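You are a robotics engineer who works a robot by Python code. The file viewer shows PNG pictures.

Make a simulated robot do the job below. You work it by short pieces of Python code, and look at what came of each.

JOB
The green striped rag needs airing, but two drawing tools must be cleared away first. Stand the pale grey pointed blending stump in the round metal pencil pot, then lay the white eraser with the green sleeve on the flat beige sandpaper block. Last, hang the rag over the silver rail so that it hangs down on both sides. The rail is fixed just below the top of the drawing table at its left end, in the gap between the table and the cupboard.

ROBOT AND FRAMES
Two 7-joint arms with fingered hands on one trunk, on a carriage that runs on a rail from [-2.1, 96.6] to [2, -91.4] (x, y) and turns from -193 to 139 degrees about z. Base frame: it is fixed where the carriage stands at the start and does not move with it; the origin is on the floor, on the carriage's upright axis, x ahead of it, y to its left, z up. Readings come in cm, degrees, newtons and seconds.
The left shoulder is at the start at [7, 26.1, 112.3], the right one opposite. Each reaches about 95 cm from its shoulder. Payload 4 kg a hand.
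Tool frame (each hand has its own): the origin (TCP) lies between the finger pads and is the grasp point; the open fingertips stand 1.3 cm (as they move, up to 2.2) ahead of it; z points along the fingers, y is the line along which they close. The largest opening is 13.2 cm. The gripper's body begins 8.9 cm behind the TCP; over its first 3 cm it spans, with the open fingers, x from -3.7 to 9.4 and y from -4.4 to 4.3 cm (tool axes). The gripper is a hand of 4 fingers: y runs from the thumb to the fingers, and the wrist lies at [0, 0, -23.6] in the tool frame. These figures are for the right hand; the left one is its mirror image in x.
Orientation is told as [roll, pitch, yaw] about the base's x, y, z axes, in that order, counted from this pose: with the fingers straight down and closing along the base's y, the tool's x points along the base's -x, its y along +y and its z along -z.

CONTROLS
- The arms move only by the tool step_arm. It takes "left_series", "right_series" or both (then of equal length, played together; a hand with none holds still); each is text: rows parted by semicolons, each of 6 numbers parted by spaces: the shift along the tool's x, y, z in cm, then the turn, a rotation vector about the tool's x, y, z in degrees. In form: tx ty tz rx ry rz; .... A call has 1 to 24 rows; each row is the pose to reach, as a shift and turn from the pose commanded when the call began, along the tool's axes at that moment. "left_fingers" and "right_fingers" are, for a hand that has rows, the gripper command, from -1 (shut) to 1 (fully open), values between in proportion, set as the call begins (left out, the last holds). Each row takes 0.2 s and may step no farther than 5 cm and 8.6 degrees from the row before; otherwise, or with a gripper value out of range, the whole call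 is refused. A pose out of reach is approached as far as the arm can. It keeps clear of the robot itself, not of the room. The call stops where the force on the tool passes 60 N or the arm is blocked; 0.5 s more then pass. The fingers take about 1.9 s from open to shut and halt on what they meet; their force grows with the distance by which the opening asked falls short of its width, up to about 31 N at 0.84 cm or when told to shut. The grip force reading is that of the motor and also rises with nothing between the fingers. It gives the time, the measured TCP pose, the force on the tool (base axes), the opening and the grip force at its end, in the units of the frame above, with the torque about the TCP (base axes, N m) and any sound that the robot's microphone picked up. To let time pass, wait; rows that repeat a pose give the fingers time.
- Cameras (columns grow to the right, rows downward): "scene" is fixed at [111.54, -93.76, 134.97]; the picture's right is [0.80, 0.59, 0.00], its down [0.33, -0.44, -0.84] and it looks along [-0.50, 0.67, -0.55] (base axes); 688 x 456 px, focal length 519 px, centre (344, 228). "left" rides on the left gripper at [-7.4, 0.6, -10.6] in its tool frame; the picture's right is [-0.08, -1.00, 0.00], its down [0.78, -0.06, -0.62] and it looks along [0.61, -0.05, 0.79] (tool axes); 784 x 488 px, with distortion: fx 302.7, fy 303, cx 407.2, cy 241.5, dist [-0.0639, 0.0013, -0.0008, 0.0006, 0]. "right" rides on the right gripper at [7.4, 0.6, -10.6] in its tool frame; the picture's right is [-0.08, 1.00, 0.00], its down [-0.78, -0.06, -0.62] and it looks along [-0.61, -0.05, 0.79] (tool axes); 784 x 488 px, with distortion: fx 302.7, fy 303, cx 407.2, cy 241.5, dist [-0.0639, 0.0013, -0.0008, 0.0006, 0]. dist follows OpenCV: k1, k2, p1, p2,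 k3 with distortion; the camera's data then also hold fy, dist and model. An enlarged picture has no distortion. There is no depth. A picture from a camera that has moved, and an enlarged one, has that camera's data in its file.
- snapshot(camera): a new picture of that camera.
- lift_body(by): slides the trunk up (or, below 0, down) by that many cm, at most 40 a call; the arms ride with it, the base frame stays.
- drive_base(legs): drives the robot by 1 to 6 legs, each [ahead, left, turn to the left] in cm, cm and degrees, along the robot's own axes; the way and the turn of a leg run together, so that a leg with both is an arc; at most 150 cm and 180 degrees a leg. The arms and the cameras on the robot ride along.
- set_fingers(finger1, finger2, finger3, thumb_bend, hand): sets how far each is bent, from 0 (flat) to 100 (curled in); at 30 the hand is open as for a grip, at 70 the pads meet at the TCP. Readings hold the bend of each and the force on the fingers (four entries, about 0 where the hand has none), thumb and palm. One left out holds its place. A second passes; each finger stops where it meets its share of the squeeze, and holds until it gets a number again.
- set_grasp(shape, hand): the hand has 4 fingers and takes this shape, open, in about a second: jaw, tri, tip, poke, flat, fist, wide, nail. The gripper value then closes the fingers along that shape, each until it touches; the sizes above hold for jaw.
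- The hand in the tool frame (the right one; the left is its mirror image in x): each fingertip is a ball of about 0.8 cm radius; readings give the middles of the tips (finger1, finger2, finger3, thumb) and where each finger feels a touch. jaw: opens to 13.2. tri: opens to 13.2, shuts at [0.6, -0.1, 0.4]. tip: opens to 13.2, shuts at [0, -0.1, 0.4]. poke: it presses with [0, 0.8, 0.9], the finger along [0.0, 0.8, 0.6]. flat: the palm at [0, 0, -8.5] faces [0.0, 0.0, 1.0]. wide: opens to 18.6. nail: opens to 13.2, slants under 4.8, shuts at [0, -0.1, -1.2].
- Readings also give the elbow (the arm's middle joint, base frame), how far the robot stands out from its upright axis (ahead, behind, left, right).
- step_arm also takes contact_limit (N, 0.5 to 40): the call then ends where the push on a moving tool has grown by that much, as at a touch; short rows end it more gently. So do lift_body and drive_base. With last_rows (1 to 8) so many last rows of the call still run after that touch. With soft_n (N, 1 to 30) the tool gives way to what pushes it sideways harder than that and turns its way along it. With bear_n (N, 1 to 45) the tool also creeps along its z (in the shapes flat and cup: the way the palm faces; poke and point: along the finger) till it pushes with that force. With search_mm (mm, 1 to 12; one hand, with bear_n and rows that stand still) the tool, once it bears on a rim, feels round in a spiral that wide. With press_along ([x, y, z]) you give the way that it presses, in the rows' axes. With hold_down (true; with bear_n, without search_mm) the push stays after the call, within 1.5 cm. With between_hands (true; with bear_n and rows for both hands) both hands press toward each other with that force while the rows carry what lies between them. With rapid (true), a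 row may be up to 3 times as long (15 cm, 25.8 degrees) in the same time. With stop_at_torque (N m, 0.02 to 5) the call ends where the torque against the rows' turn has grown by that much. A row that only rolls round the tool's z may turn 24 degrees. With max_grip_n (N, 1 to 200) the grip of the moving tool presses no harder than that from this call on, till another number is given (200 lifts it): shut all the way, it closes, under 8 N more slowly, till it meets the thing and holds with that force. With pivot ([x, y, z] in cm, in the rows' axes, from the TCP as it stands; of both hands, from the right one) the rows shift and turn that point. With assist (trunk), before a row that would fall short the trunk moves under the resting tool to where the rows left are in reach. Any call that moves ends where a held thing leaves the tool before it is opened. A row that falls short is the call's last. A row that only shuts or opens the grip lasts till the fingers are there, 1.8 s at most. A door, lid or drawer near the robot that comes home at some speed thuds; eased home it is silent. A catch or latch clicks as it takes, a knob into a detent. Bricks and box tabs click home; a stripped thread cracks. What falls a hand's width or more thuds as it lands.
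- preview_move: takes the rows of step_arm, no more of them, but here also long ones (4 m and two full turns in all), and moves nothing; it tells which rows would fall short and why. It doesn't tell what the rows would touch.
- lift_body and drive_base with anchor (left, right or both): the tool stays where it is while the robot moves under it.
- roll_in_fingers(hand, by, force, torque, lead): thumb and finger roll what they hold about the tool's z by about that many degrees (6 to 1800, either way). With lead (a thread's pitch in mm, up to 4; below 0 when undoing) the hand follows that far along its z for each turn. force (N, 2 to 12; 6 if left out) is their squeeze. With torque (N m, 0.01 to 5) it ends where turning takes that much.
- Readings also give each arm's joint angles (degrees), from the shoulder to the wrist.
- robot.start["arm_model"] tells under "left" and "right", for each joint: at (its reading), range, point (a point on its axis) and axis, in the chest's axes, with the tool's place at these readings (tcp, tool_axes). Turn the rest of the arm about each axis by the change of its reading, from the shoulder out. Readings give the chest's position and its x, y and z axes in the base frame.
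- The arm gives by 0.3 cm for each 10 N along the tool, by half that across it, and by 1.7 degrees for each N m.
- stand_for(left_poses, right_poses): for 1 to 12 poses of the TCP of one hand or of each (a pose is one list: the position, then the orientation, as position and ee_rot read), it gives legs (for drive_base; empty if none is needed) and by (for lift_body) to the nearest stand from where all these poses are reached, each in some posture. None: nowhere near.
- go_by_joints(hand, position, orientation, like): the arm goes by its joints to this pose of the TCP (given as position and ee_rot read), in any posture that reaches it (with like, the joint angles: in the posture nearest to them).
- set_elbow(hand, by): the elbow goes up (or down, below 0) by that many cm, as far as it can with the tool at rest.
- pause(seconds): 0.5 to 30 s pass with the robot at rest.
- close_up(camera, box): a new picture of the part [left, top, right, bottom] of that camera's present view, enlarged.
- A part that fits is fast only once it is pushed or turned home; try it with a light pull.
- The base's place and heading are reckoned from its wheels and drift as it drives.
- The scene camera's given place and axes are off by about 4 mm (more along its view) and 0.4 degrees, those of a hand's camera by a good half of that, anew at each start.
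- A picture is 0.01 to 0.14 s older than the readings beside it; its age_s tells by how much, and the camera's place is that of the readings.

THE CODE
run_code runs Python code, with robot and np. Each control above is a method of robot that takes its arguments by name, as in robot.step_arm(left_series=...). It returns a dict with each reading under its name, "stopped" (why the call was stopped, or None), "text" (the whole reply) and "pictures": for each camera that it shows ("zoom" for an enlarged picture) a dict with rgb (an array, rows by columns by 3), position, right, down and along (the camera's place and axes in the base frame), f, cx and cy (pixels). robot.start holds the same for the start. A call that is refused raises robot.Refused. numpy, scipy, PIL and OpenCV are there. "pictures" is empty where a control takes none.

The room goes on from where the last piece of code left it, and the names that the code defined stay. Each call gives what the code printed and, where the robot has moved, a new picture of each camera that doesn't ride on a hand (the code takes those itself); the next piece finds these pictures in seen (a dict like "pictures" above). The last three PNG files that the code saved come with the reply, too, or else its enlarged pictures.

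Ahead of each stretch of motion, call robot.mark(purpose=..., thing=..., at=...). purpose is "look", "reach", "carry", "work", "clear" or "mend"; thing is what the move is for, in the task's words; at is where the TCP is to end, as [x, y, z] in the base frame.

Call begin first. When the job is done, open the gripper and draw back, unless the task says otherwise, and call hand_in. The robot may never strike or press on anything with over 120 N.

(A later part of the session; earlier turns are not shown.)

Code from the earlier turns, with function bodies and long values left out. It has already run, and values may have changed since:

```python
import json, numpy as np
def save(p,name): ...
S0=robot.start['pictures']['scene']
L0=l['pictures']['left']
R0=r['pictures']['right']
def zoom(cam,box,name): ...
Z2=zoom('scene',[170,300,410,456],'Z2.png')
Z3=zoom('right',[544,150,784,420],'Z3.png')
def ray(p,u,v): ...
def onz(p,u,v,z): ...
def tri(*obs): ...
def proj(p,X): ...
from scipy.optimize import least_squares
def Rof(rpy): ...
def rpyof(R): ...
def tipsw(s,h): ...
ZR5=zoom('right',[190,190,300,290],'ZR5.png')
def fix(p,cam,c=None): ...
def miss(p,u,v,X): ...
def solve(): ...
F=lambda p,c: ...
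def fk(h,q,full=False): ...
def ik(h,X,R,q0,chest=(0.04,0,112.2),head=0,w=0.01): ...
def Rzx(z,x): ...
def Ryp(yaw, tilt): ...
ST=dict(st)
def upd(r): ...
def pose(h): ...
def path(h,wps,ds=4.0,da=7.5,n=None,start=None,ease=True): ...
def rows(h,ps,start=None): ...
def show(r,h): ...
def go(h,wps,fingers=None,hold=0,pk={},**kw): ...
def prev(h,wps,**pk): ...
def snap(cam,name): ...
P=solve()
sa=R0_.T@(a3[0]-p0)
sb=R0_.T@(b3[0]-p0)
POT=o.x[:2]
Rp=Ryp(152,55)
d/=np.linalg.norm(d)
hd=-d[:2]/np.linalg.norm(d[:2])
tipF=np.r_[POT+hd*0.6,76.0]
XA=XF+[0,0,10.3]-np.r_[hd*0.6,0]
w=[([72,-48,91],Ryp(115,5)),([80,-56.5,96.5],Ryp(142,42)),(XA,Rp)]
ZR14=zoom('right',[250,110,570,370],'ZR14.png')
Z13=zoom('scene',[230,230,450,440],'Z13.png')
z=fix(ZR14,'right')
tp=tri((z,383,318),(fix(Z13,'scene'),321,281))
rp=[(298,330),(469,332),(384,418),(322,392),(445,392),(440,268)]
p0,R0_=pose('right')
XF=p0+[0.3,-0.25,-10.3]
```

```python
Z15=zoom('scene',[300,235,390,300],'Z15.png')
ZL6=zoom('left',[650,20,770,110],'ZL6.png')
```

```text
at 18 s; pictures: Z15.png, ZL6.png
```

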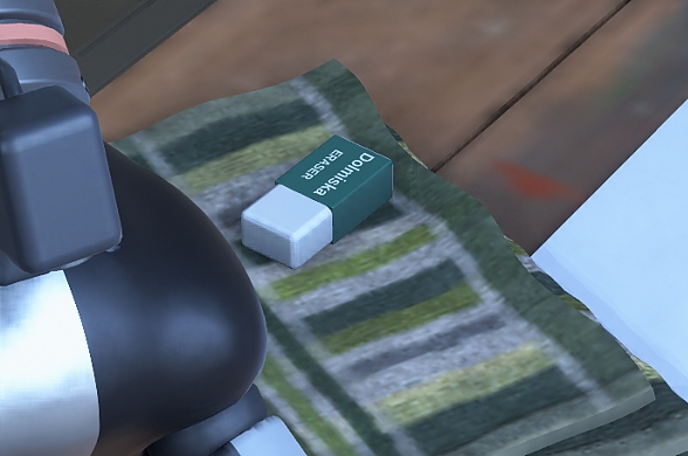

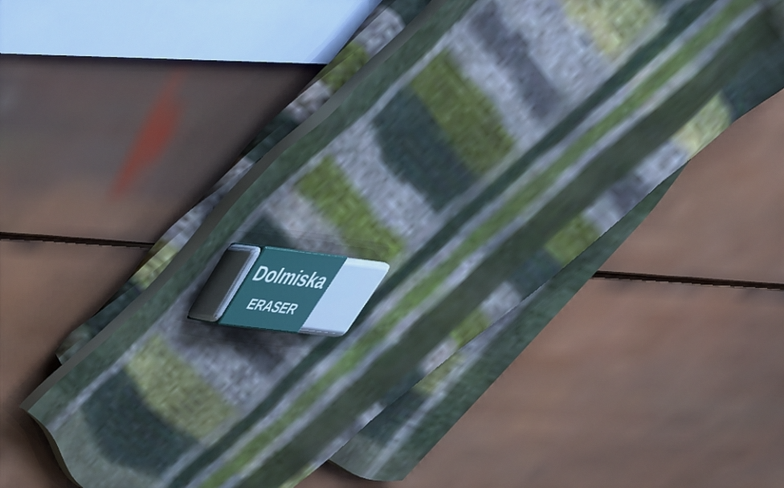

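```python
zs=fix(Z15,'scene');zl=fix(ZL6,'left')
E=[tri((zs,*a),(zl,*b)) for a,b in[((241,213),(346,337)),((296,237),(391,263)),((393,160),(262,246)),((335,133),(217,322))]]
for e in E:print(e)
print('bottom',tri((zs,393,196),(zl,231,243)))
E=np.array([e[0] for e in E]);Ec=E.mean(0);ax=(E[2]+E[3]-E[0]-E[1])/2;print(Ec,np.degrees(np.arctan2(ax[1],ax[0])),np.linalg.norm(ax))
B=np.array([P[n] for n in('blkm1','blkm2','blkc','blkd')]);Bc=B.mean(0);bx=(B[2]+B[3]-B[0]-B[1])/2;print(Bc,np.degrees(np.arctan2(bx[1],bx[0])))
q=np.array(ST['right_joint angles'])
for t in(0,8,12,16):
    q1,e1,_=ik('right',Ec,Ryp(85,t),q,chest=(0,0,112.5));q2,e2,_=ik('right',Bc+[0,0,1.2],Ryp(163,t),q1,chest=(0,0,112.5));print(t,q1.round(0),round(e1,2),q2.round(0),round(e2,2))
```

```text
(array([ 64.38, -35.45,  76.85]), [0.05, 0.05])
(array([ 66.2 , -35.39,  76.83]), [0.0, 0.0])
(array([ 66.32, -31.3 ,  76.9 ]), [0.0, 0.0])
(array([ 64.41, -31.29,  76.94]), [0.01, 0.01])
bottom (array([ 66.32, -31.33,  75.73]), [0.03, 0.03])
[ 65.3275 -33.3575  76.88  ] 88.95837332399009 4.126457318330095
[ 67.88   -61.4475  75.8375] -17.01889750506952
0 [  73.   41.  -79.   63. -101.   84.   26.] 0.0 [  81.   36. -147.    5.  -28.   77. -107.] 0.57
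8 [  75.   38.  -81.   63. -107.   88.   30.] 0.0 [ 73.  48. -73.  29. -98.  74. -94.] 0.0
12 [  75.   37.  -82.   63. -111.   91.   32.] 0.0 [ 71.  53. -72.  37. -99.  70. -90.] 0.0
16 [  76.   35.  -82.   63. -114.   93.   33.] 0.0 [ 69.  56. -72.  44. -99.  66. -86.] 0.0
at 18 s; pictures: none, as the robot has not moved
```

```python
Z16=zoom('scene',[40,330,230,456],'Z16.png')
ZR16=fix(R0,'right');s0=fix(S0,'scene')
print('sharpener top',tri((s0,111,402),(ZR16,168,345)))
print('plate',onz(fix(Z2,'scene'),38,438,75.3),onz(fix(Z2,'scene'),2,405,75.3))
zz=fix(ZR5,'right');print(onz(zz,22,467,75.3),onz(zz,160,458,75.3))
for u,v in[(163,416),(135,390),(78,428)]: print(onz(s0,u,v,83).round(1))
```

```text
sharpener top (array([ 67.77, -79.75,  86.68]), [0.16, 0.16])
plate [ 71.53256922 -74.97626296  75.3       ] [ 68.91218373 -74.87656761  75.3       ]
[ 64.25949542 -84.1377601   75.3       ] [ 64.18993818 -78.3433178   75.3       ]
[ 71.3 -76.1  83. ]
[ 65.4 -75.7  83. ]
[ 64.8 -82.9  83. ]
at 18 s; pictures: Z16.png
```

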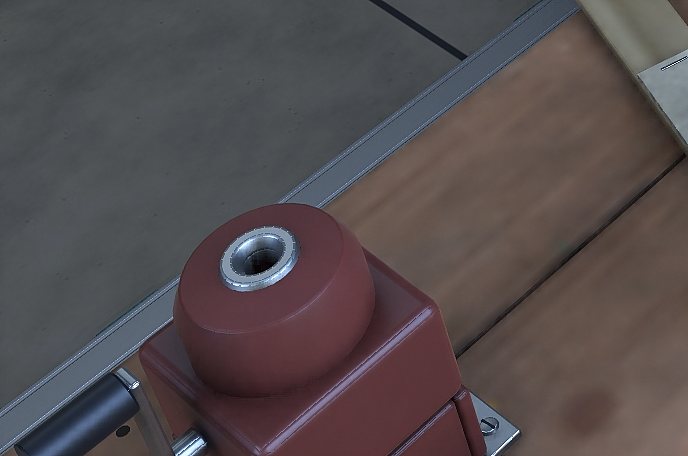

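```python
Re=Ryp(89,9)
p0,R0_=pose('right')
preE=np.array([65.33,-33.36,76.6])-Re@np.array([0,-0.1,0.38])-Re[:,2]*5.5
w1=p0+[-3.5,1.8,6.5]
w=[(w1,Ryp(150,52)),([71,-46,92.5],Ryp(118,28)),(preE,Re)]
ps=path('right',w)
tl=np.array([[2.3,10.3,-1.2],[-2.3,10.3,-1.2],[0,2.4,.44],[0,-2.6,.3]])
for p,R in ps:
    W=p+tl@R.T;print(p.round(1),[(round(float(np.hypot(*(x[:2]-POT))),1),round(float(x[2]),1)) for x in W])
robot.mark(purpose='clear',thing='blending stump',at=list(w1.round(1)))
r=upd(robot.step_arm(right_series='0 0 0 0 0 0; 0 0 0 0 0 0',right_fingers=-0.5));show(r,'right')
Z17=zoom('scene',[250,300,410,440],'Z17.png');ZR17=zoom('right',[250,80,570,340],'ZR17.png')
```

```text
[ 83.4 -60.7  87.4] [(11.3, 89.9), (11.4, 86.2), (3.5, 87.1), (1.8, 87.2)]
[ 81.9 -60.   90.7] [(11.4, 93.3), (11.9, 89.6), (3.6, 90.5), (1.7, 90.5)]
[ 79.9 -58.6  92.2] [(11.7, 94.7), (12.8, 91.1), (4.6, 91.9), (3.6, 92.0)]
[ 78.1 -56.9  92.3] [(12.5, 94.6), (14.0, 91.3), (6.5, 92.0), (5.8, 92.2)]
[ 76.3 -54.6  92.4] [(13.9, 94.5), (15.9, 91.5), (9.0, 92.0), (8.4, 92.3)]
[ 74.6 -52.1  92.5] [(15.9, 94.5), (18.4, 91.7), (11.9, 92.0), (11.3, 92.3)]
[ 72.9 -49.4  92.5] [(18.4, 94.5), (21.3, 92.0), (15.0, 92.1), (14.2, 92.3)]
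[ 71.4 -46.7  92.5] [(21.2, 94.6), (24.3, 92.4), (18.0, 92.1), (17.0, 92.3)]
[ 70.  -44.2  92.2] [(24.2, 94.2), (27.4, 92.2), (21.0, 91.8), (19.6, 92.0)]
[ 68.8 -41.5  90.9] [(27.3, 92.6), (30.6, 91.0), (24.0, 90.4), (22.3, 90.6)]
[ 67.6 -38.8  88.8] [(30.5, 90.4), (33.8, 89.0), (27.0, 88.3), (25.0, 88.5)]
[ 66.5 -36.2  86.3] [(33.6, 87.8), (36.8, 86.7), (29.9, 85.8), (27.5, 86.1)]
[ 65.7 -33.7  83.7] [(36.6, 85.2), (39.7, 84.4), (32.6, 83.3), (30.0, 83.4)]
[ 65.2 -32.4  82.4] [(38.0, 84.0), (41.1, 83.2), (34.0, 82.0), (31.2, 82.1)]
stopped None | t 19.9
  position [84.11, -60.96, 85.69]
  ee_rot [-0.2, 55.1, 151.9]
  wrist_force [0.3, -0.1, 0.4]
  finger_gap 3.37
  gripper_force 0.1
  finger forces [0.0, 0.0, 0.0, 0.1, 0.0, 0.0]
  fingertips [[2.32, 10.29, -1.2], [-0.03, 2.44, 0.5], [-2.28, 10.2, -1.11], [-0.05, -2.54, 0.37]]
  joint angles [76.8, 46.2, -79.7, 40.7, -128.9, 34.9, -49.4]
  elbow [34.22, -51.1, 106.26]
  chest [-0.01, -0.0, 112.5] [0.08, -0.08, -0.1]
at 20 s; pictures: scene, Z17.png, ZR17.png
```

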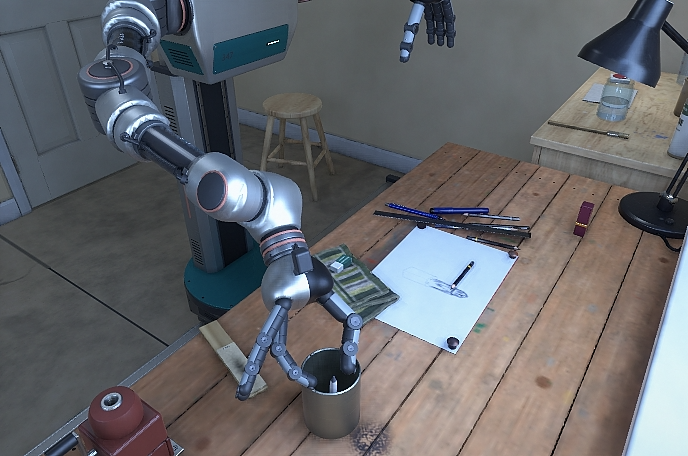

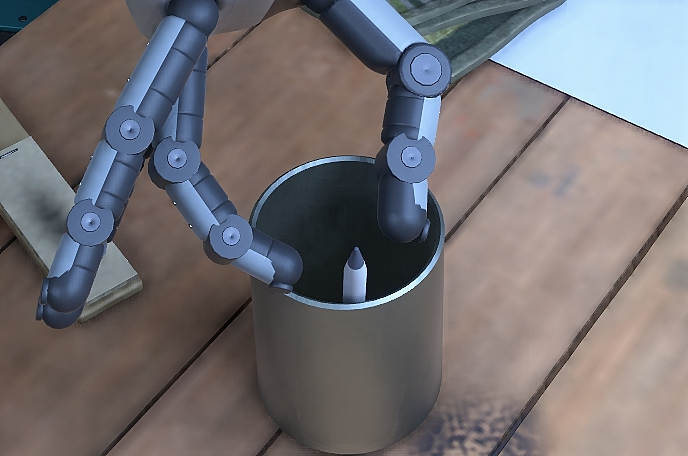

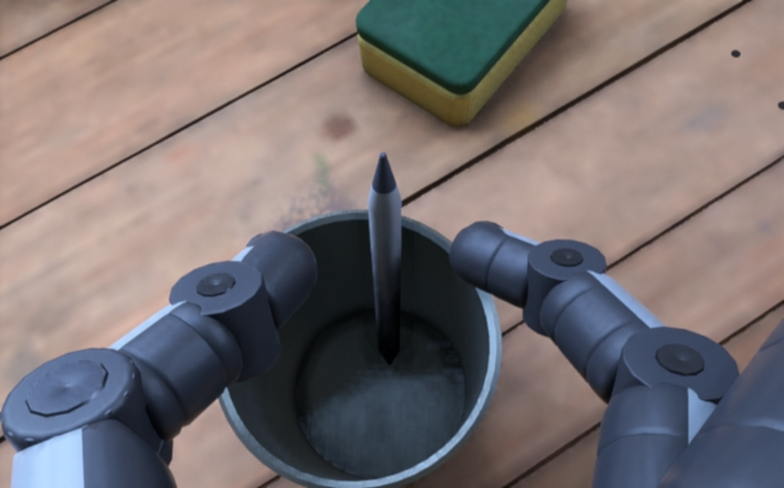

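```python
tE=np.array([65.33,-33.36,76.62])-Re@np.array([0,-0.1,0.42])
robot.mark(purpose='reach',thing='white eraser with the green sleeve',at=list(tE.round(1)))
r=go('right',[(w1,Ryp(150,52)),([71,-46,91],Ryp(118,28)),(preE,Re)])
ZR18=zoom('right',[300,60,520,260],'ZR18.png');Z18=zoom('scene',[300,235,390,300],'Z18.png')
z=fix(ZR18,'right');print([proj(z,e).round(0) for e in E])
```

```text
stopped None | t 23.0
  position [65.13, -32.51, 82.35]
  ee_rot [0.4, 9.3, 88.9]
  wrist_force [-0.6, 0.3, -0.4]
  finger_gap 3.4
  gripper_force 0.0
  finger forces [0.0, 0.1, 0.0, 0.0, 0.0, 0.0]
  fingertips [[2.32, 10.29, -1.2], [-0.03, 2.44, 0.5], [-2.22, 10.16, -1.18], [-0.05, -2.54, 0.37]]
  joint angles [75.3, 37.9, -72.4, 67.1, -112.1, 97.8, 27.4]
  elbow [37.35, -46.59, 105.59]
  chest [-0.01, -0.0, 112.51] [0.08, -0.08, -0.1]
[array([402., 183.]), array([324., 193.]), array([341., 359.]), array([414., 353.])]
at 23 s; pictures: scene, ZR18.png, Z18.png
```

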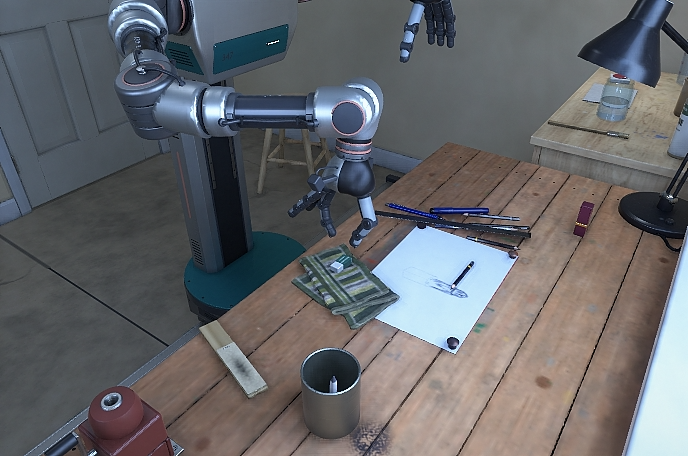

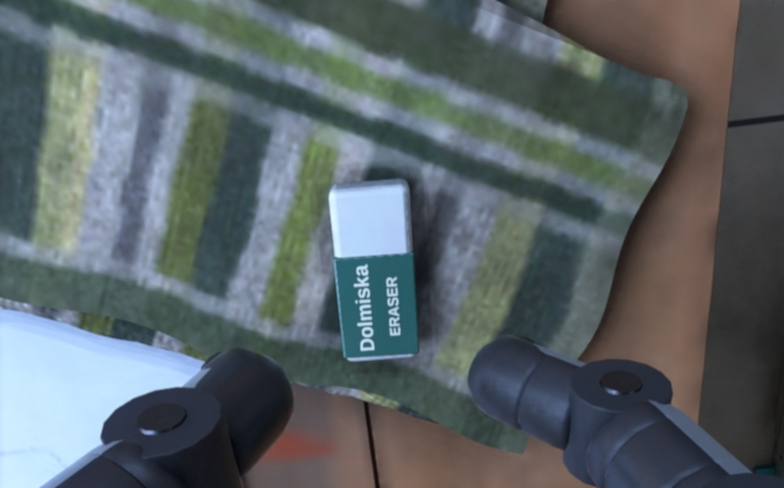

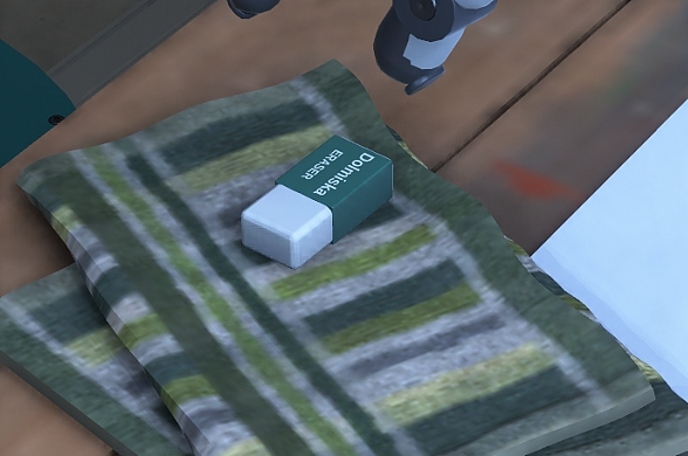

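```python
tE=np.array([65.24,-33.36,76.53])-Re@np.array([0,-0.1,0.42])
r=go('right',[(tE,Re)],pk=dict(ds=1.6),hold=2);print(r.get('right_mean force'),tipsw(ST,'right').round(2))
ZR19=zoom('right',[300,130,520,290],'ZR19.png');Z19=zoom('scene',[300,235,390,300],'Z19.png')
```

```text
stopped None | t 24.4
  position [65.01, -33.24, 76.97]
  ee_rot [-0.1, 8.9, 89.1]
  wrist_force [0.5, -2.0, 0.3]
  finger_gap 3.4
  gripper_force 0.0
  finger forces [0.0, 0.0, 0.1, 0.1, 0.0, 0.0]
  fingertips [[2.32, 10.29, -1.2], [-0.03, 2.44, 0.5], [-2.22, 10.16, -1.18], [-0.05, -2.54, 0.37]]
  joint angles [71.0, 38.0, -73.2, 65.1, -113.6, 91.9, 26.0]
  elbow [36.86, -46.65, 103.36]
  chest [-0.03, 0.01, 112.51] [0.08, -0.08, -0.1]
[-0.13, 0.23, 1.15] [[ 54.69 -35.19  78.5 ]
 [ 62.57 -33.25  76.47]
 [ 54.89 -30.71  77.77]
 [ 67.55 -33.29  76.6 ]]
at 24 s; pictures: scene, ZR19.png, Z19.png
```

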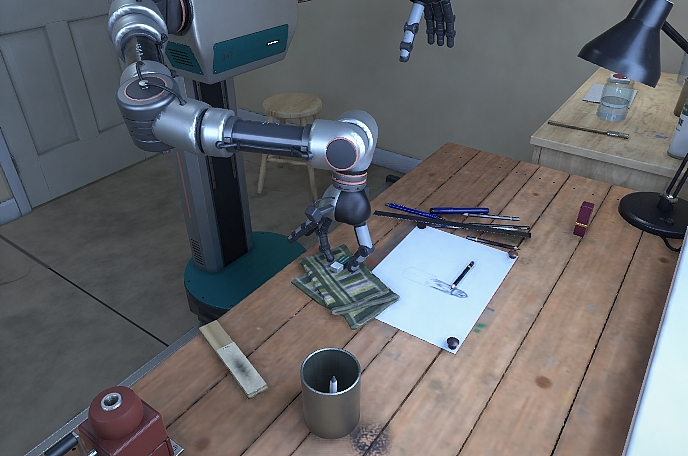

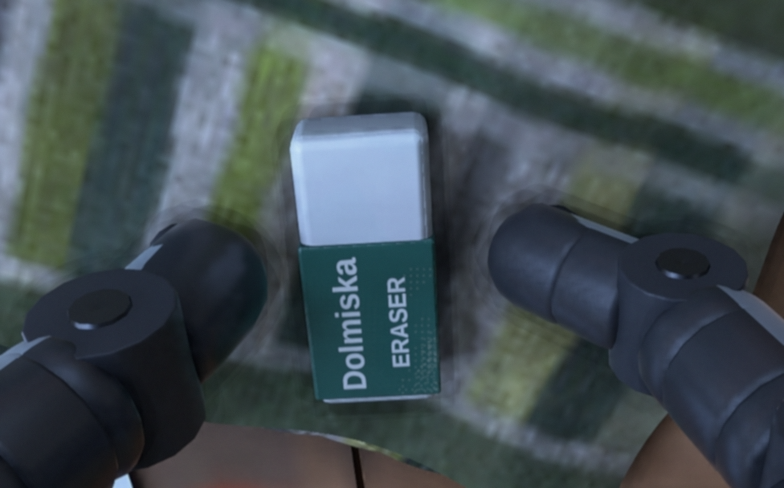

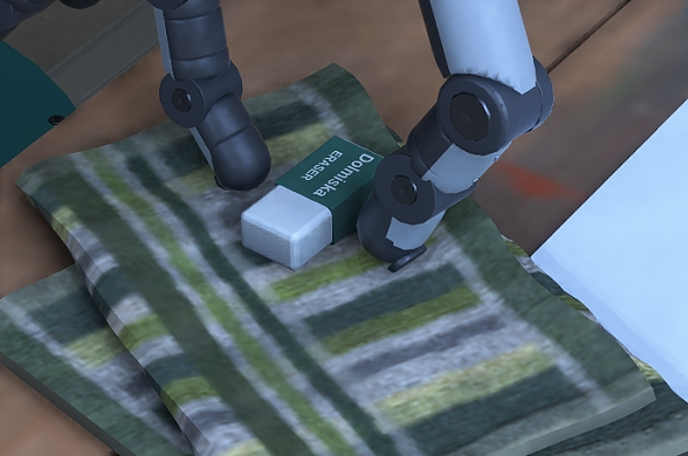

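```python
r=upd(robot.step_arm(right_series='0 0 0 0 0 0',right_fingers=-1,max_grip_n=6));show(r,'right')
ff=r['right_finger forces']
if 1.3<r['right_finger_gap']<2.2 and ff[1]>2 and ff[4]>2:
    pg=pose('right')
    robot.mark(purpose='carry',thing='white eraser with the green sleeve',at=[67.9,-61.5,77.1])
    p0,R0_=pose('right')
    r=upd(robot.step_arm(right_series=rows('right',[(p0+[0,-y,d],R0_) for y,d in((0,0.7),(0.2,2),(0.8,3.8))])));show(r,'right')
ZR20=zoom('right',[300,130,520,290],'ZR20.png');Z20=zoom('scene',[290,215,400,300],'Z20.png')
```

```text
stopped None | t 25.1
  position [65.01, -33.23, 76.98]
  ee_rot [-0.1, 8.9, 89.1]
  wrist_force [0.9, 0.0, 1.2]
  finger_gap 2.44
  gripper_force 0.0
  finger forces [0.0, 0.0, 0.1, 0.1, 0.1, 0.0]
  fingertips [[2.32, 10.29, -1.2], [0.06, 1.99, 0.54], [-2.22, 10.16, -1.18], [-0.03, -2.12, 0.35]]
  joint angles [71.0, 38.0, -73.2, 65.1, -113.6, 91.9, 26.0]
  elbow [36.86, -46.65, 103.36]
  chest [-0.02, -0.0, 112.5] [0.08, -0.08, -0.1]
at 26 s; pictures: scene, ZR20.png, Z20.png
```

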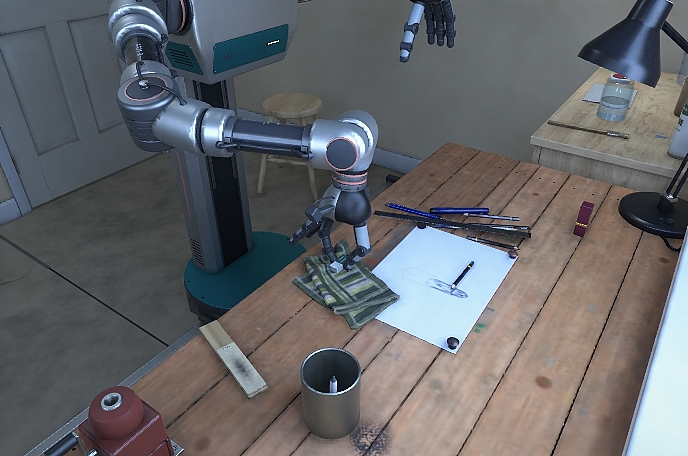

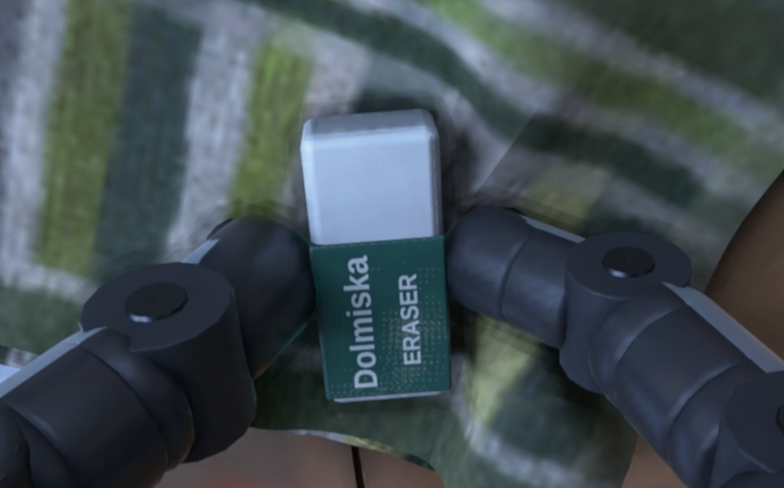

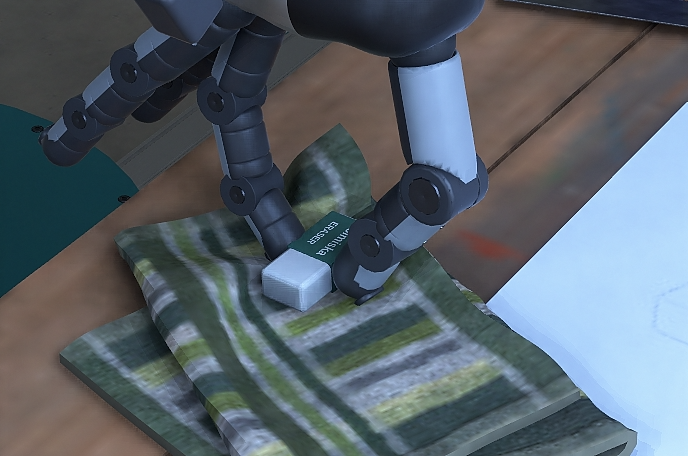

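```python
r=robot.snapshot(camera='right');print(r['text'])
```

```text
taken
at 26 s; pictures: none, as the robot has not moved
```

```python
pg=pose('right')
robot.mark(purpose='carry',thing='white eraser with the green sleeve',at=[67.9,-61.5,77.1])
p0,R0_=pose('right')
r=upd(robot.step_arm(right_series=rows('right',[(p0+[0,-y,d],R0_) for y,d in((0,0.5),(0,1.5),(0.3,3))])));show(r,'right')
ZR21=zoom('right',[300,130,520,290],'ZR21.png');Z21=zoom('scene',[290,215,400,300],'Z21.png')
```

```text
stopped None | t 27.2
  position [65.25, -33.54, 79.93]
  ee_rot [-0.1, 8.9, 89.1]
  wrist_force [-0.1, 0.4, -0.2]
  finger_gap 1.44
  gripper_force 5.9
  finger forces [0.1, 6.3, 0.0, 0.1, 6.3, 0.0]
  fingertips [[2.36, 8.66, 0.11], [0.08, 1.58, 0.52], [-2.27, 7.78, 0.26], [0.01, -1.6, 0.25]]
  joint angles [73.2, 39.0, -72.6, 66.6, -112.6, 94.6, 25.9]
  elbow [36.74, -47.06, 104.59]
  chest [-0.01, -0.01, 112.5] [0.08, -0.08, -0.1]
  right_touch [None, [0.05, 1.0, 0.52], None, [-0.01, -0.87, 0.41]]
at 27 s; pictures: scene, ZR21.png, Z21.png
```

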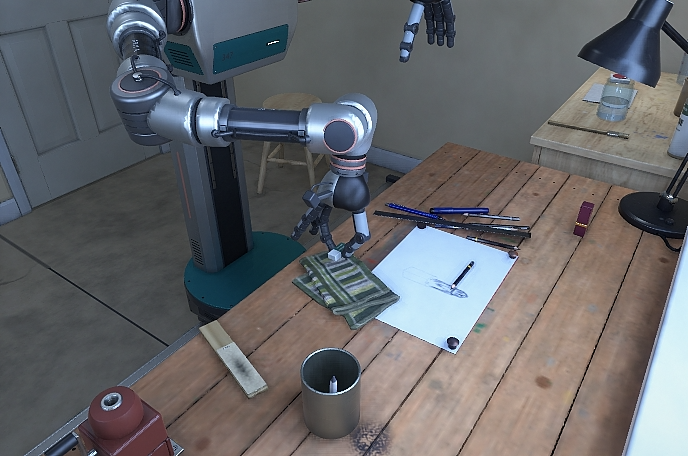

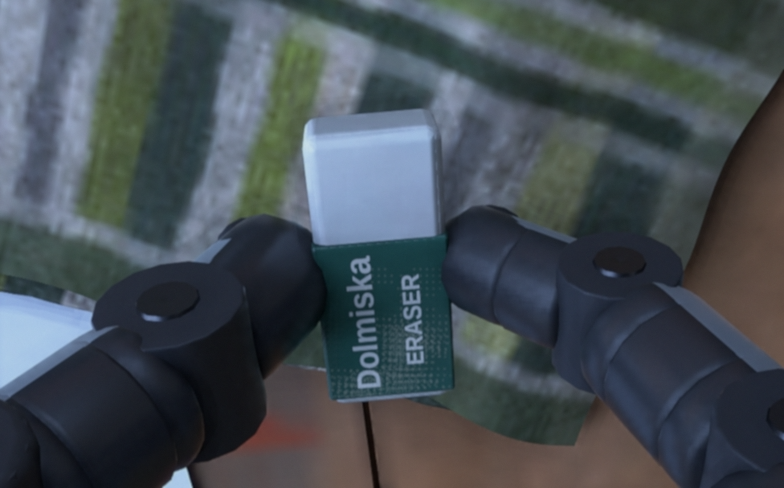

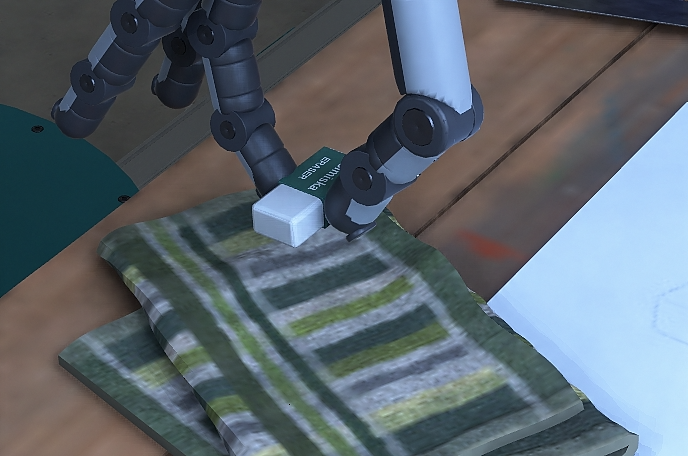

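```python
Rb=Ryp(163,9)
hov=np.array([67.85,-61.45,79.3])
w=[([65.8,-46,83],Ryp(122,9)),(hov,Rb)]
prev('right',w)
r=go('right',w)
ZR22=zoom('right',[290,90,530,330],'ZR22.png');Z22=zoom('scene',[185,305,305,410],'Z22.png')
```

```text
11 rows
every row is in reach
right fingertips at the last pose, as now bent (base frame): [[67.5, -70.4, 79.5], [67.4, -63.0, 78.7], [63.4, -68.3, 78.6], [68.3, -60.0, 78.9]]
stopped None | t 29.8
  position [67.74, -61.6, 79.24]
  ee_rot [-0.1, 9.2, 162.9]
  wrist_force [0.4, 0.0, 0.1]
  finger_gap 1.44
  gripper_force 6.0
  finger forces [0.0, 6.3, 0.0, 0.0, 6.2, 0.0]
  fingertips [[2.36, 8.66, 0.11], [0.08, 1.58, 0.52], [-2.24, 7.74, 0.4], [0.01, -1.6, 0.25]]
  joint angles [72.8, 51.0, -69.1, 33.9, -101.7, 75.9, -91.6]
  elbow [31.72, -53.07, 106.06]
  chest [-0.01, 0.01, 112.5] [0.08, -0.08, -0.1]
  right_touch [None, [-0.03, 1.03, 0.53], None, [-0.08, -0.96, 0.36]]
at 30 s; pictures: scene, ZR22.png, Z22.png
```

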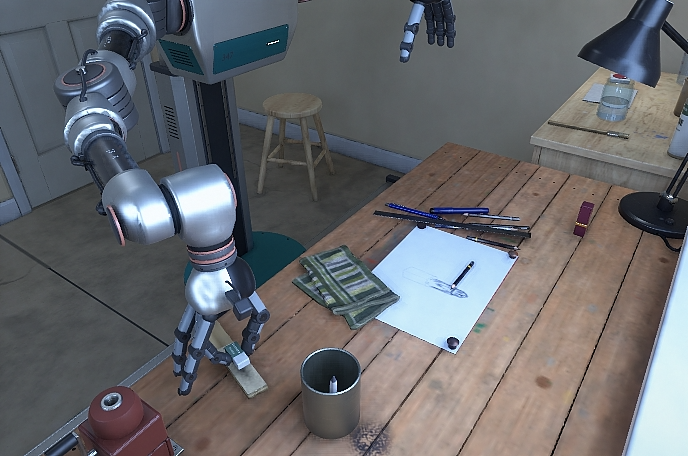

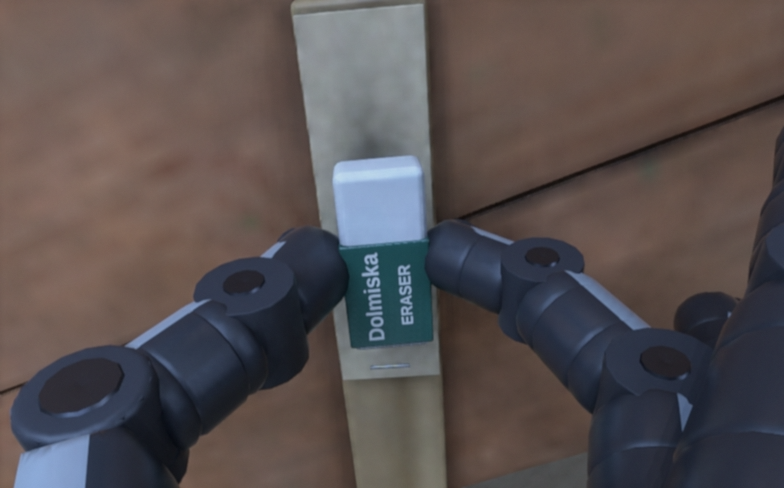

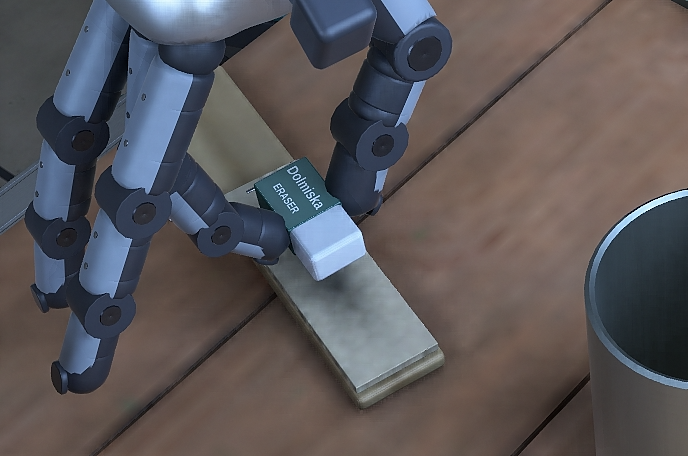

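```python
zr=fix(ZR22,'right');zs=fix(Z22,'scene')
c1=tri((zr,296,14),(zs,438,343));c2=tri((zr,424,4),(zs,356,389));print(c1,c2)
zb=(c1[0][2]+c2[0][2])/2
m1=onz(zr,343,380,zb);m2=onz(zr,440,375,zb);bc=(c1[0]+c2[0]+m1+m2)/4;print('block',bc,m1,m2)
e=[tri((zr,*a),(zs,*b)) for a,b in[((350,348),(306,156)),((433,342),(255,182)),((340,246),(341,204)),((428,239),(290,231))]];print(e)
ee=np.array([x[0] for x in e]);dirn=(ee[2]+ee[3]-ee[0]-ee[1]);dirn/=np.linalg.norm(dirn);ec=(ee[0]+ee[1])/2+dirn*2.0;print('eraser',ec,dirn)
dxy=bc[:2]-ec[:2];print(dxy)
```

```text
(array([ 73.07, -61.4 ,  75.69]), [0.03, 0.03]) (array([ 72.18, -64.26,  75.62]), [0.03, 0.03])
block [ 67.62284531 -61.30629763  75.655     ] [ 63.07607372 -58.31786426  75.655     ] [ 62.16530753 -61.24732624  75.655     ]
[(array([ 65.77, -59.87,  78.58]), [0.04, 0.04]), (array([ 65.45, -61.9 ,  78.89]), [0.09, 0.09]), (array([ 68.4 , -60.76,  78.67]), [0.02, 0.02]), (array([ 67.93, -62.66,  78.77]), [0.07, 0.07])]
eraser [ 67.51321194 -61.49954006  78.72382654] [ 0.95160597 -0.30727003 -0.00558673]
[0.10963338 0.19324243]
at 30 s; pictures: none, as the robot has not moved
```

```python
p0,R0_=pose('right')
ps=[(p0+[0.1,0.17,-d],R0_) for d in(1.0,1.5,1.75,1.95,2.1,2.25)]
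r=upd(robot.step_arm(right_series=rows('right',ps),contact_limit=1.5));show(r,'right')
ZR23=zoom('right',[290,90,530,330],'ZR23.png');Z23=zoom('scene',[185,305,305,410],'Z23.png')
```

```text
stopped stopped in row 5 (right hand): the force on the tool changed by as much as was asked; the commanded pose now lies on the row's line, as far along as the tool got | t 31.5
  position [67.83, -61.31, 77.36]
  ee_rot [0.1, 9.4, 162.9]
  wrist_force [-0.3, 0.0, 0.7]
  finger_gap 1.47
  gripper_force 6.2
  finger forces [0.0, 6.2, 0.1, 0.0, 6.3, 0.0]
  fingertips [[2.36, 8.66, 0.11], [0.08, 1.58, 0.52], [-2.24, 7.74, 0.4], [0.01, -1.6, 0.25]]
  joint angles [71.3, 50.1, -69.1, 32.7, -101.5, 74.1, -91.8]
  elbow [32.14, -52.66, 105.41]
  chest [-0.01, -0.0, 112.5] [0.08, -0.08, -0.1]
  right_touch [None, [0.03, 1.06, 0.53], None, [-0.02, -0.91, 0.38]]
at 32 s; pictures: scene, ZR23.png, Z23.png
```

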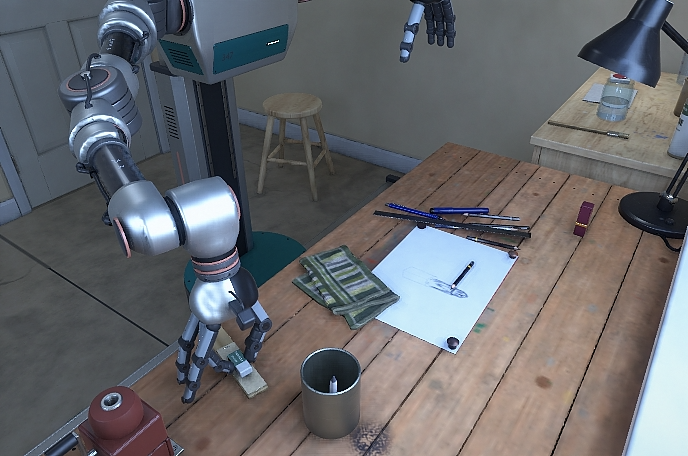

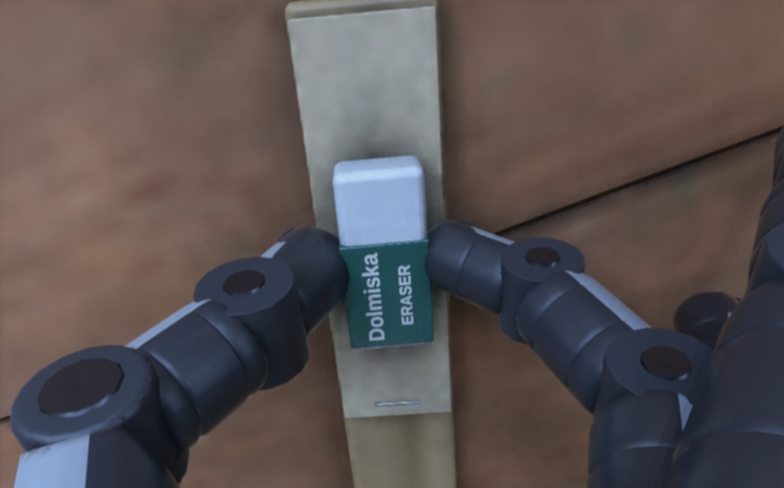

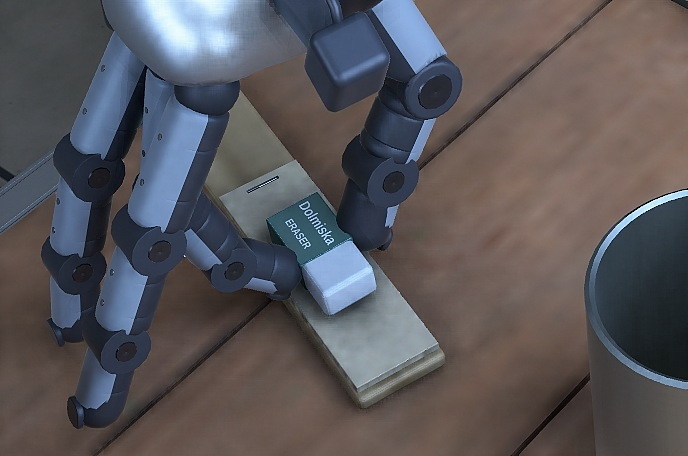

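```python
p0,R0_=pose('right');up=np.array([65,-57,89.])
robot.mark(purpose='clear',thing='white eraser with the green sleeve',at=list(up))
ps=[(p0,R0_)]*3+[(p0+[0,0,1.2],R0_),(p0+[-0.2,0.2,3.8],R0_),(p0+[-1,1.3,7.3],Ryp(159,9)),(p0+[-2.2,3.2,10.3],Ryp(154,9)),(up,Ryp(150,9))]
r=upd(robot.step_arm(right_series=rows('right',ps),right_fingers=-0.3));show(r,'right')
Z24=zoom('scene',[185,305,385,445],'Z24.png')
Z25=zoom('scene',[540,0,688,260],'Z25.png')
R2=snap('right','R2.png')
```

```text
stopped None | t 34.8
  position [65.17, -57.07, 89.06]
  ee_rot [-0.2, 8.7, 150.1]
  wrist_force [-0.3, 0.0, -0.2]
  finger_gap 4.34
  gripper_force 0.1
  finger forces [0.0, 0.0, 0.0, 0.0, 0.0, 0.0]
  fingertips [[2.28, 10.24, -1.2], [-0.05, 3.09, 0.64], [-2.26, 10.14, -1.07], [0.04, -3.18, 0.45]]
  joint angles [80.1, 58.4, -70.1, 55.8, -104.4, 88.5, -64.5]
  elbow [28.85, -56.22, 110.09]
  chest [-0.0, 0.01, 112.5] [0.08, -0.08, -0.1]
at 35 s; pictures: scene, Z24.png, Z25.png, R2.png
```

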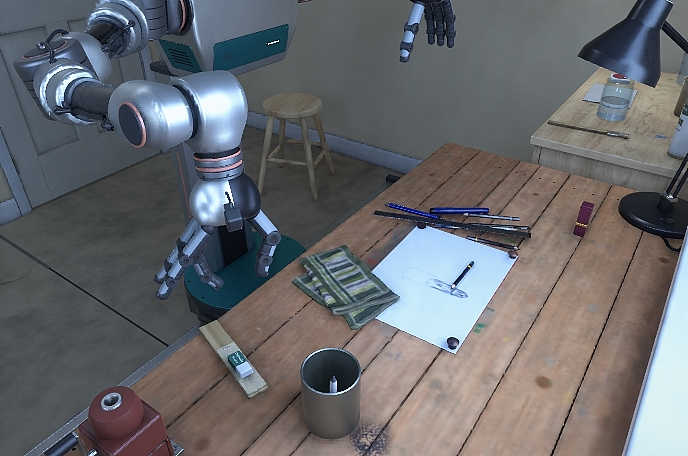

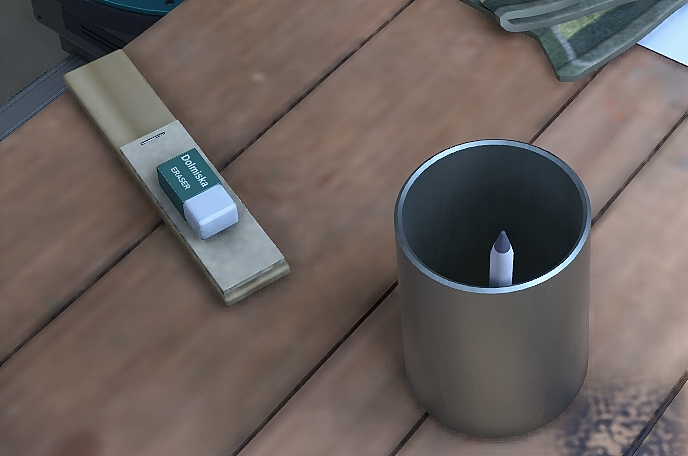

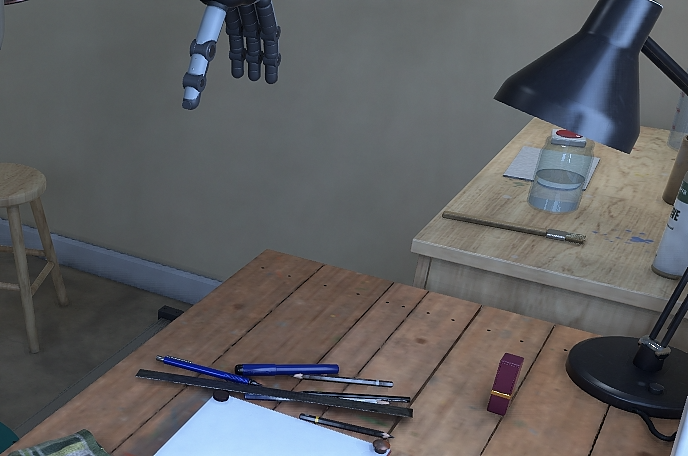

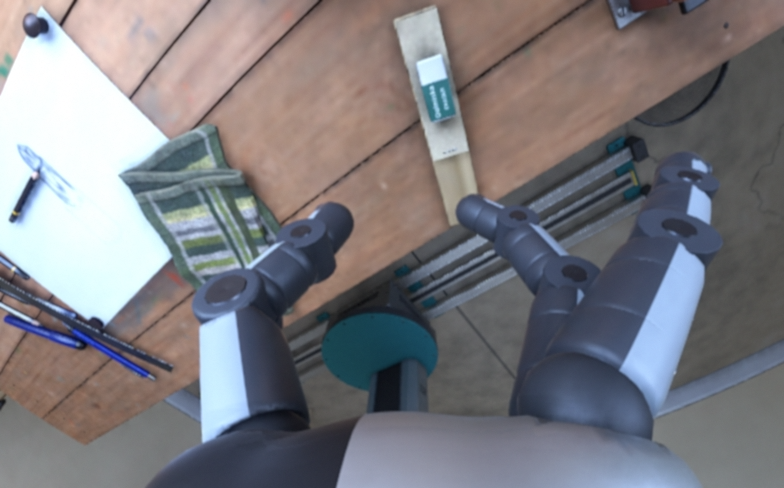

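```python
Rl=Ryp(0,-46);print(Rl[:,2])
Xl=np.array([70,32,98.])
prev('left',[(Xl,Rl)])
robot.mark(purpose='look',thing='silver rail',at=list(Xl))
r=go('left',[(Xl,Rl)])
L1=snap('left','L1.png')
```

```text
[ 0.7193398   0.         -0.69465837]
10 rows
every row is in reach
left fingertips at the last pose, as now bent (base frame): [[71.8, 39.4, 99.4], [70.2, 39.4, 97.7], [68.7, 39.4, 96.1], [70.2, 24.4, 97.8]]
stopped None | t 37.3
  position [69.87, 32.05, 98.17]
  ee_rot [-0.1, -46.3, 0.0]
  wrist_force [-0.4, -0.8, 0.3]
  finger_gap 13.17
  gripper_force 0.1
  finger forces [0.0, 0.1, 0.1, 0.0, 0.0, 0.0]
  fingertips [[-2.28, 7.34, 0.53], [-0.02, 7.46, 0.44], [2.32, 7.41, 0.47], [0.04, -7.63, 0.37]]
  joint angles [93.2, 57.6, -85.8, 99.1, -119.8, 62.8, -42.1]
  elbow [29.52, 56.1, 114.03]
  chest [0.07, -0.05, 112.36] [0.08, -0.08, -0.1]
at 37 s; pictures: scene, L1.png
```

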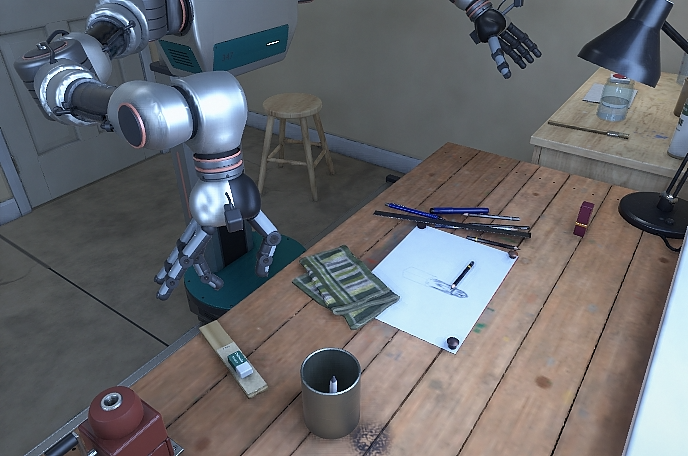

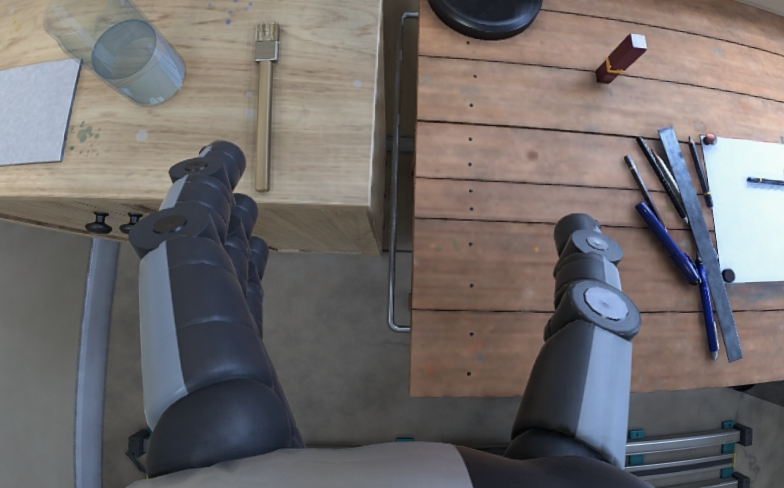

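```python
ZL7=zoom('left',[330,250,490,350],'ZL7.png')
ZL8=zoom('left',[330,0,490,100],'ZL8.png')
ZL9=zoom('left',[250,120,550,410],'ZL9.png')
l1=fix(L1,'left');print(l1['position'])
for u,v in[(411,396),(415,200),(419,2)]: print('table',onz(l1,u,v,75).round(2))
print('cup',onz(l1,369,206,80).round(2))
for zz in(73,71,69,67):
    print(zz,[onz(l1,u,v,zz).round(1) for u,v in[(391,322),(394,200),(401,22),(408,329),(416,15)]])
```

```text
[ 67.53010611  32.72621495 110.70983417]
table [55.08 29.7  75.  ]
table [77.85 30.31 75.  ]
table [106.88  31.06  75.  ]
cup [75.45 35.4  80.  ]
73 [array([63. , 32.4, 73. ]), array([78.3, 32.9, 73. ]), array([105.2,  33.4,  73. ]), array([62.2, 30.3, 73. ]), array([106.6,  31.3,  73. ])]
71 [array([62.8, 32.4, 71. ]), array([78.8, 32.9, 71. ]), array([107.2,  33.5,  71. ]), array([62. , 30.2, 71. ]), array([108.7,  31.2,  71. ])]
69 [array([62.5, 32.4, 69. ]), array([79.4, 32.9, 69. ]), array([109.2,  33.5,  69. ]), array([61.7, 30. , 69. ]), array([110.8,  31.2,  69. ])]
67 [array([62.3, 32.3, 67. ]), array([80. , 32.9, 67. ]), array([111.2,  33.6,  67. ]), array([61.4, 29.9, 67. ]), array([112.9,  31.1,  67. ])]
at 37 s; pictures: ZL7.png, ZL8.png, ZL9.png
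```

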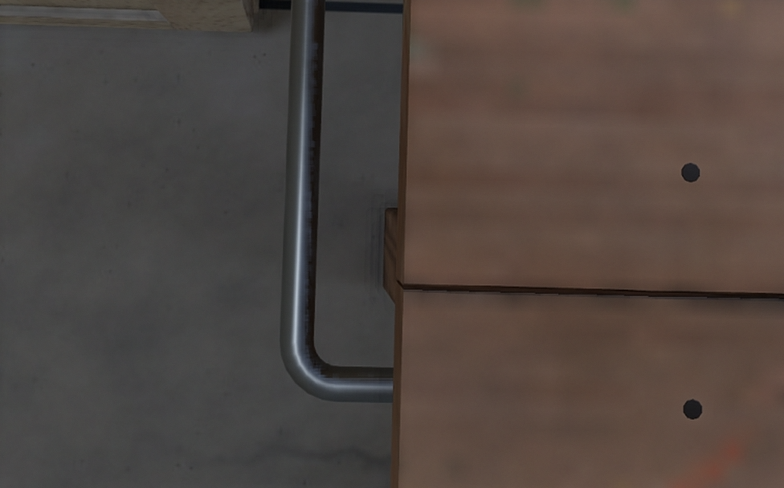

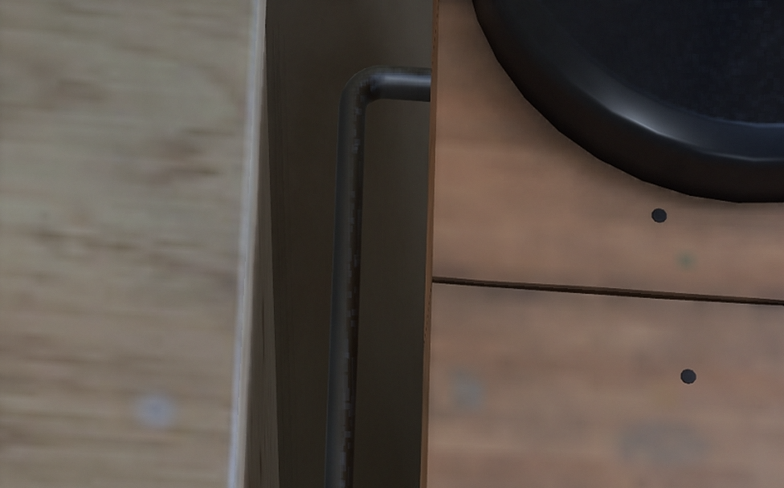

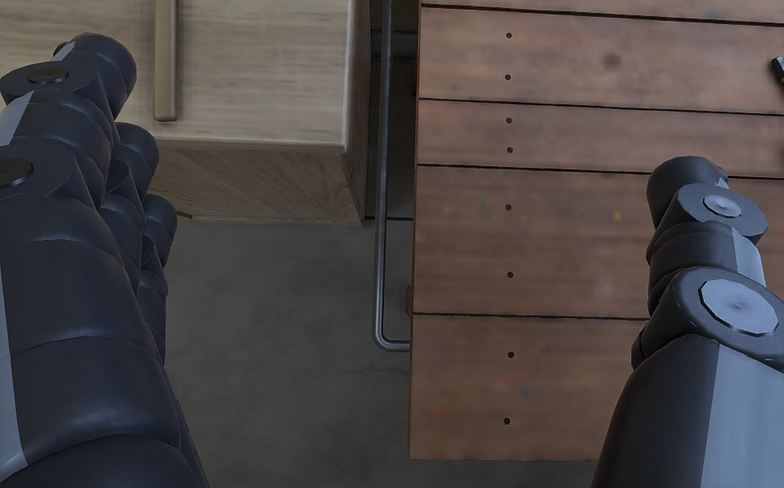

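```python
s0=fix(S0,'scene');l0=fix(L0,'left')
print('stool',[onz(s0,u,v,0).round(0) for u,v in[(259,194),(316,200),(333,173)]])
print('wall',[onz(s0,u,v,0).round(0) for u,v in[(330,150),(405,174)]],[onz(l1,u,v,0).round(0) for u,v in[(117,260),(101,440)]])
print('knobs',tri((l1,97,228),(fix(Z3,'right'),785,163)),tri((l1,132,230),(fix(Z3,'right'),744,162)))
zl=fix(ZL7,'left')
for zz in(70,69,68):
    a=onz(zl,285,250,zz);b=onz(zl,318,250,zz);print(zz,a.round(2),b.round(2),np.linalg.norm(a-b).round(2),'bracket',onz(zl,360,367,zz).round(2),onz(zl,360,402,zz).round(2))
top=onz(zl,402,288,75);print('edge',top)
o,d=ray(zl,394,288);print('edge bottom',o+d*(top[1]-o[1])/d[1])
print('cup side',onz(fix(ZL9,'left'),362,226,0),onz(fix(ZL9,'left'),349,153,77.5))
Z26=zoom('scene',[280,235,420,340],'Z26.png')
ZR24=zoom('right',[100,110,310,320],'ZR24.png')
```

```text
stool [array([-65.,  68.,   0.]), array([-37.,  81.,   0.]), array([-48., 110.,   0.])]
wall [array([-68., 133.,   0.]), array([-15., 133.,   0.])] [array([ 70., 135.,   0.]), array([  5., 134.,   0.])]
knobs (array([73.51, 78.34, 65.77]), [0.28, 0.28]) (array([73.38, 72.98, 65.36]), [0.01, 0.01])
70 [65.23 32.93 70.  ] [65.27 32.03 70.  ] 0.9 bracket [62.21 30.71 70.  ] [61.29 30.66 70.  ]
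69 [65.17 32.93 69.  ] [65.22 32.01 69.  ] 0.93 bracket [62.08 30.66 69.  ] [61.13 30.61 69.  ]
68 [65.12 32.94 68.  ] [65.16 31.99 68.  ] 0.95 bracket [61.94 30.61 68.  ] [60.98 30.56 68.  ]
edge [64.74751371 30.04464936 75.        ]
edge bottom [64.52262217 30.04464936 72.23509826]
cup side [77.71170876 36.77223718  0.        ] [75.56872897 35.14389044 77.5       ]
at 37 s; pictures: Z26.png, ZR24.png
```

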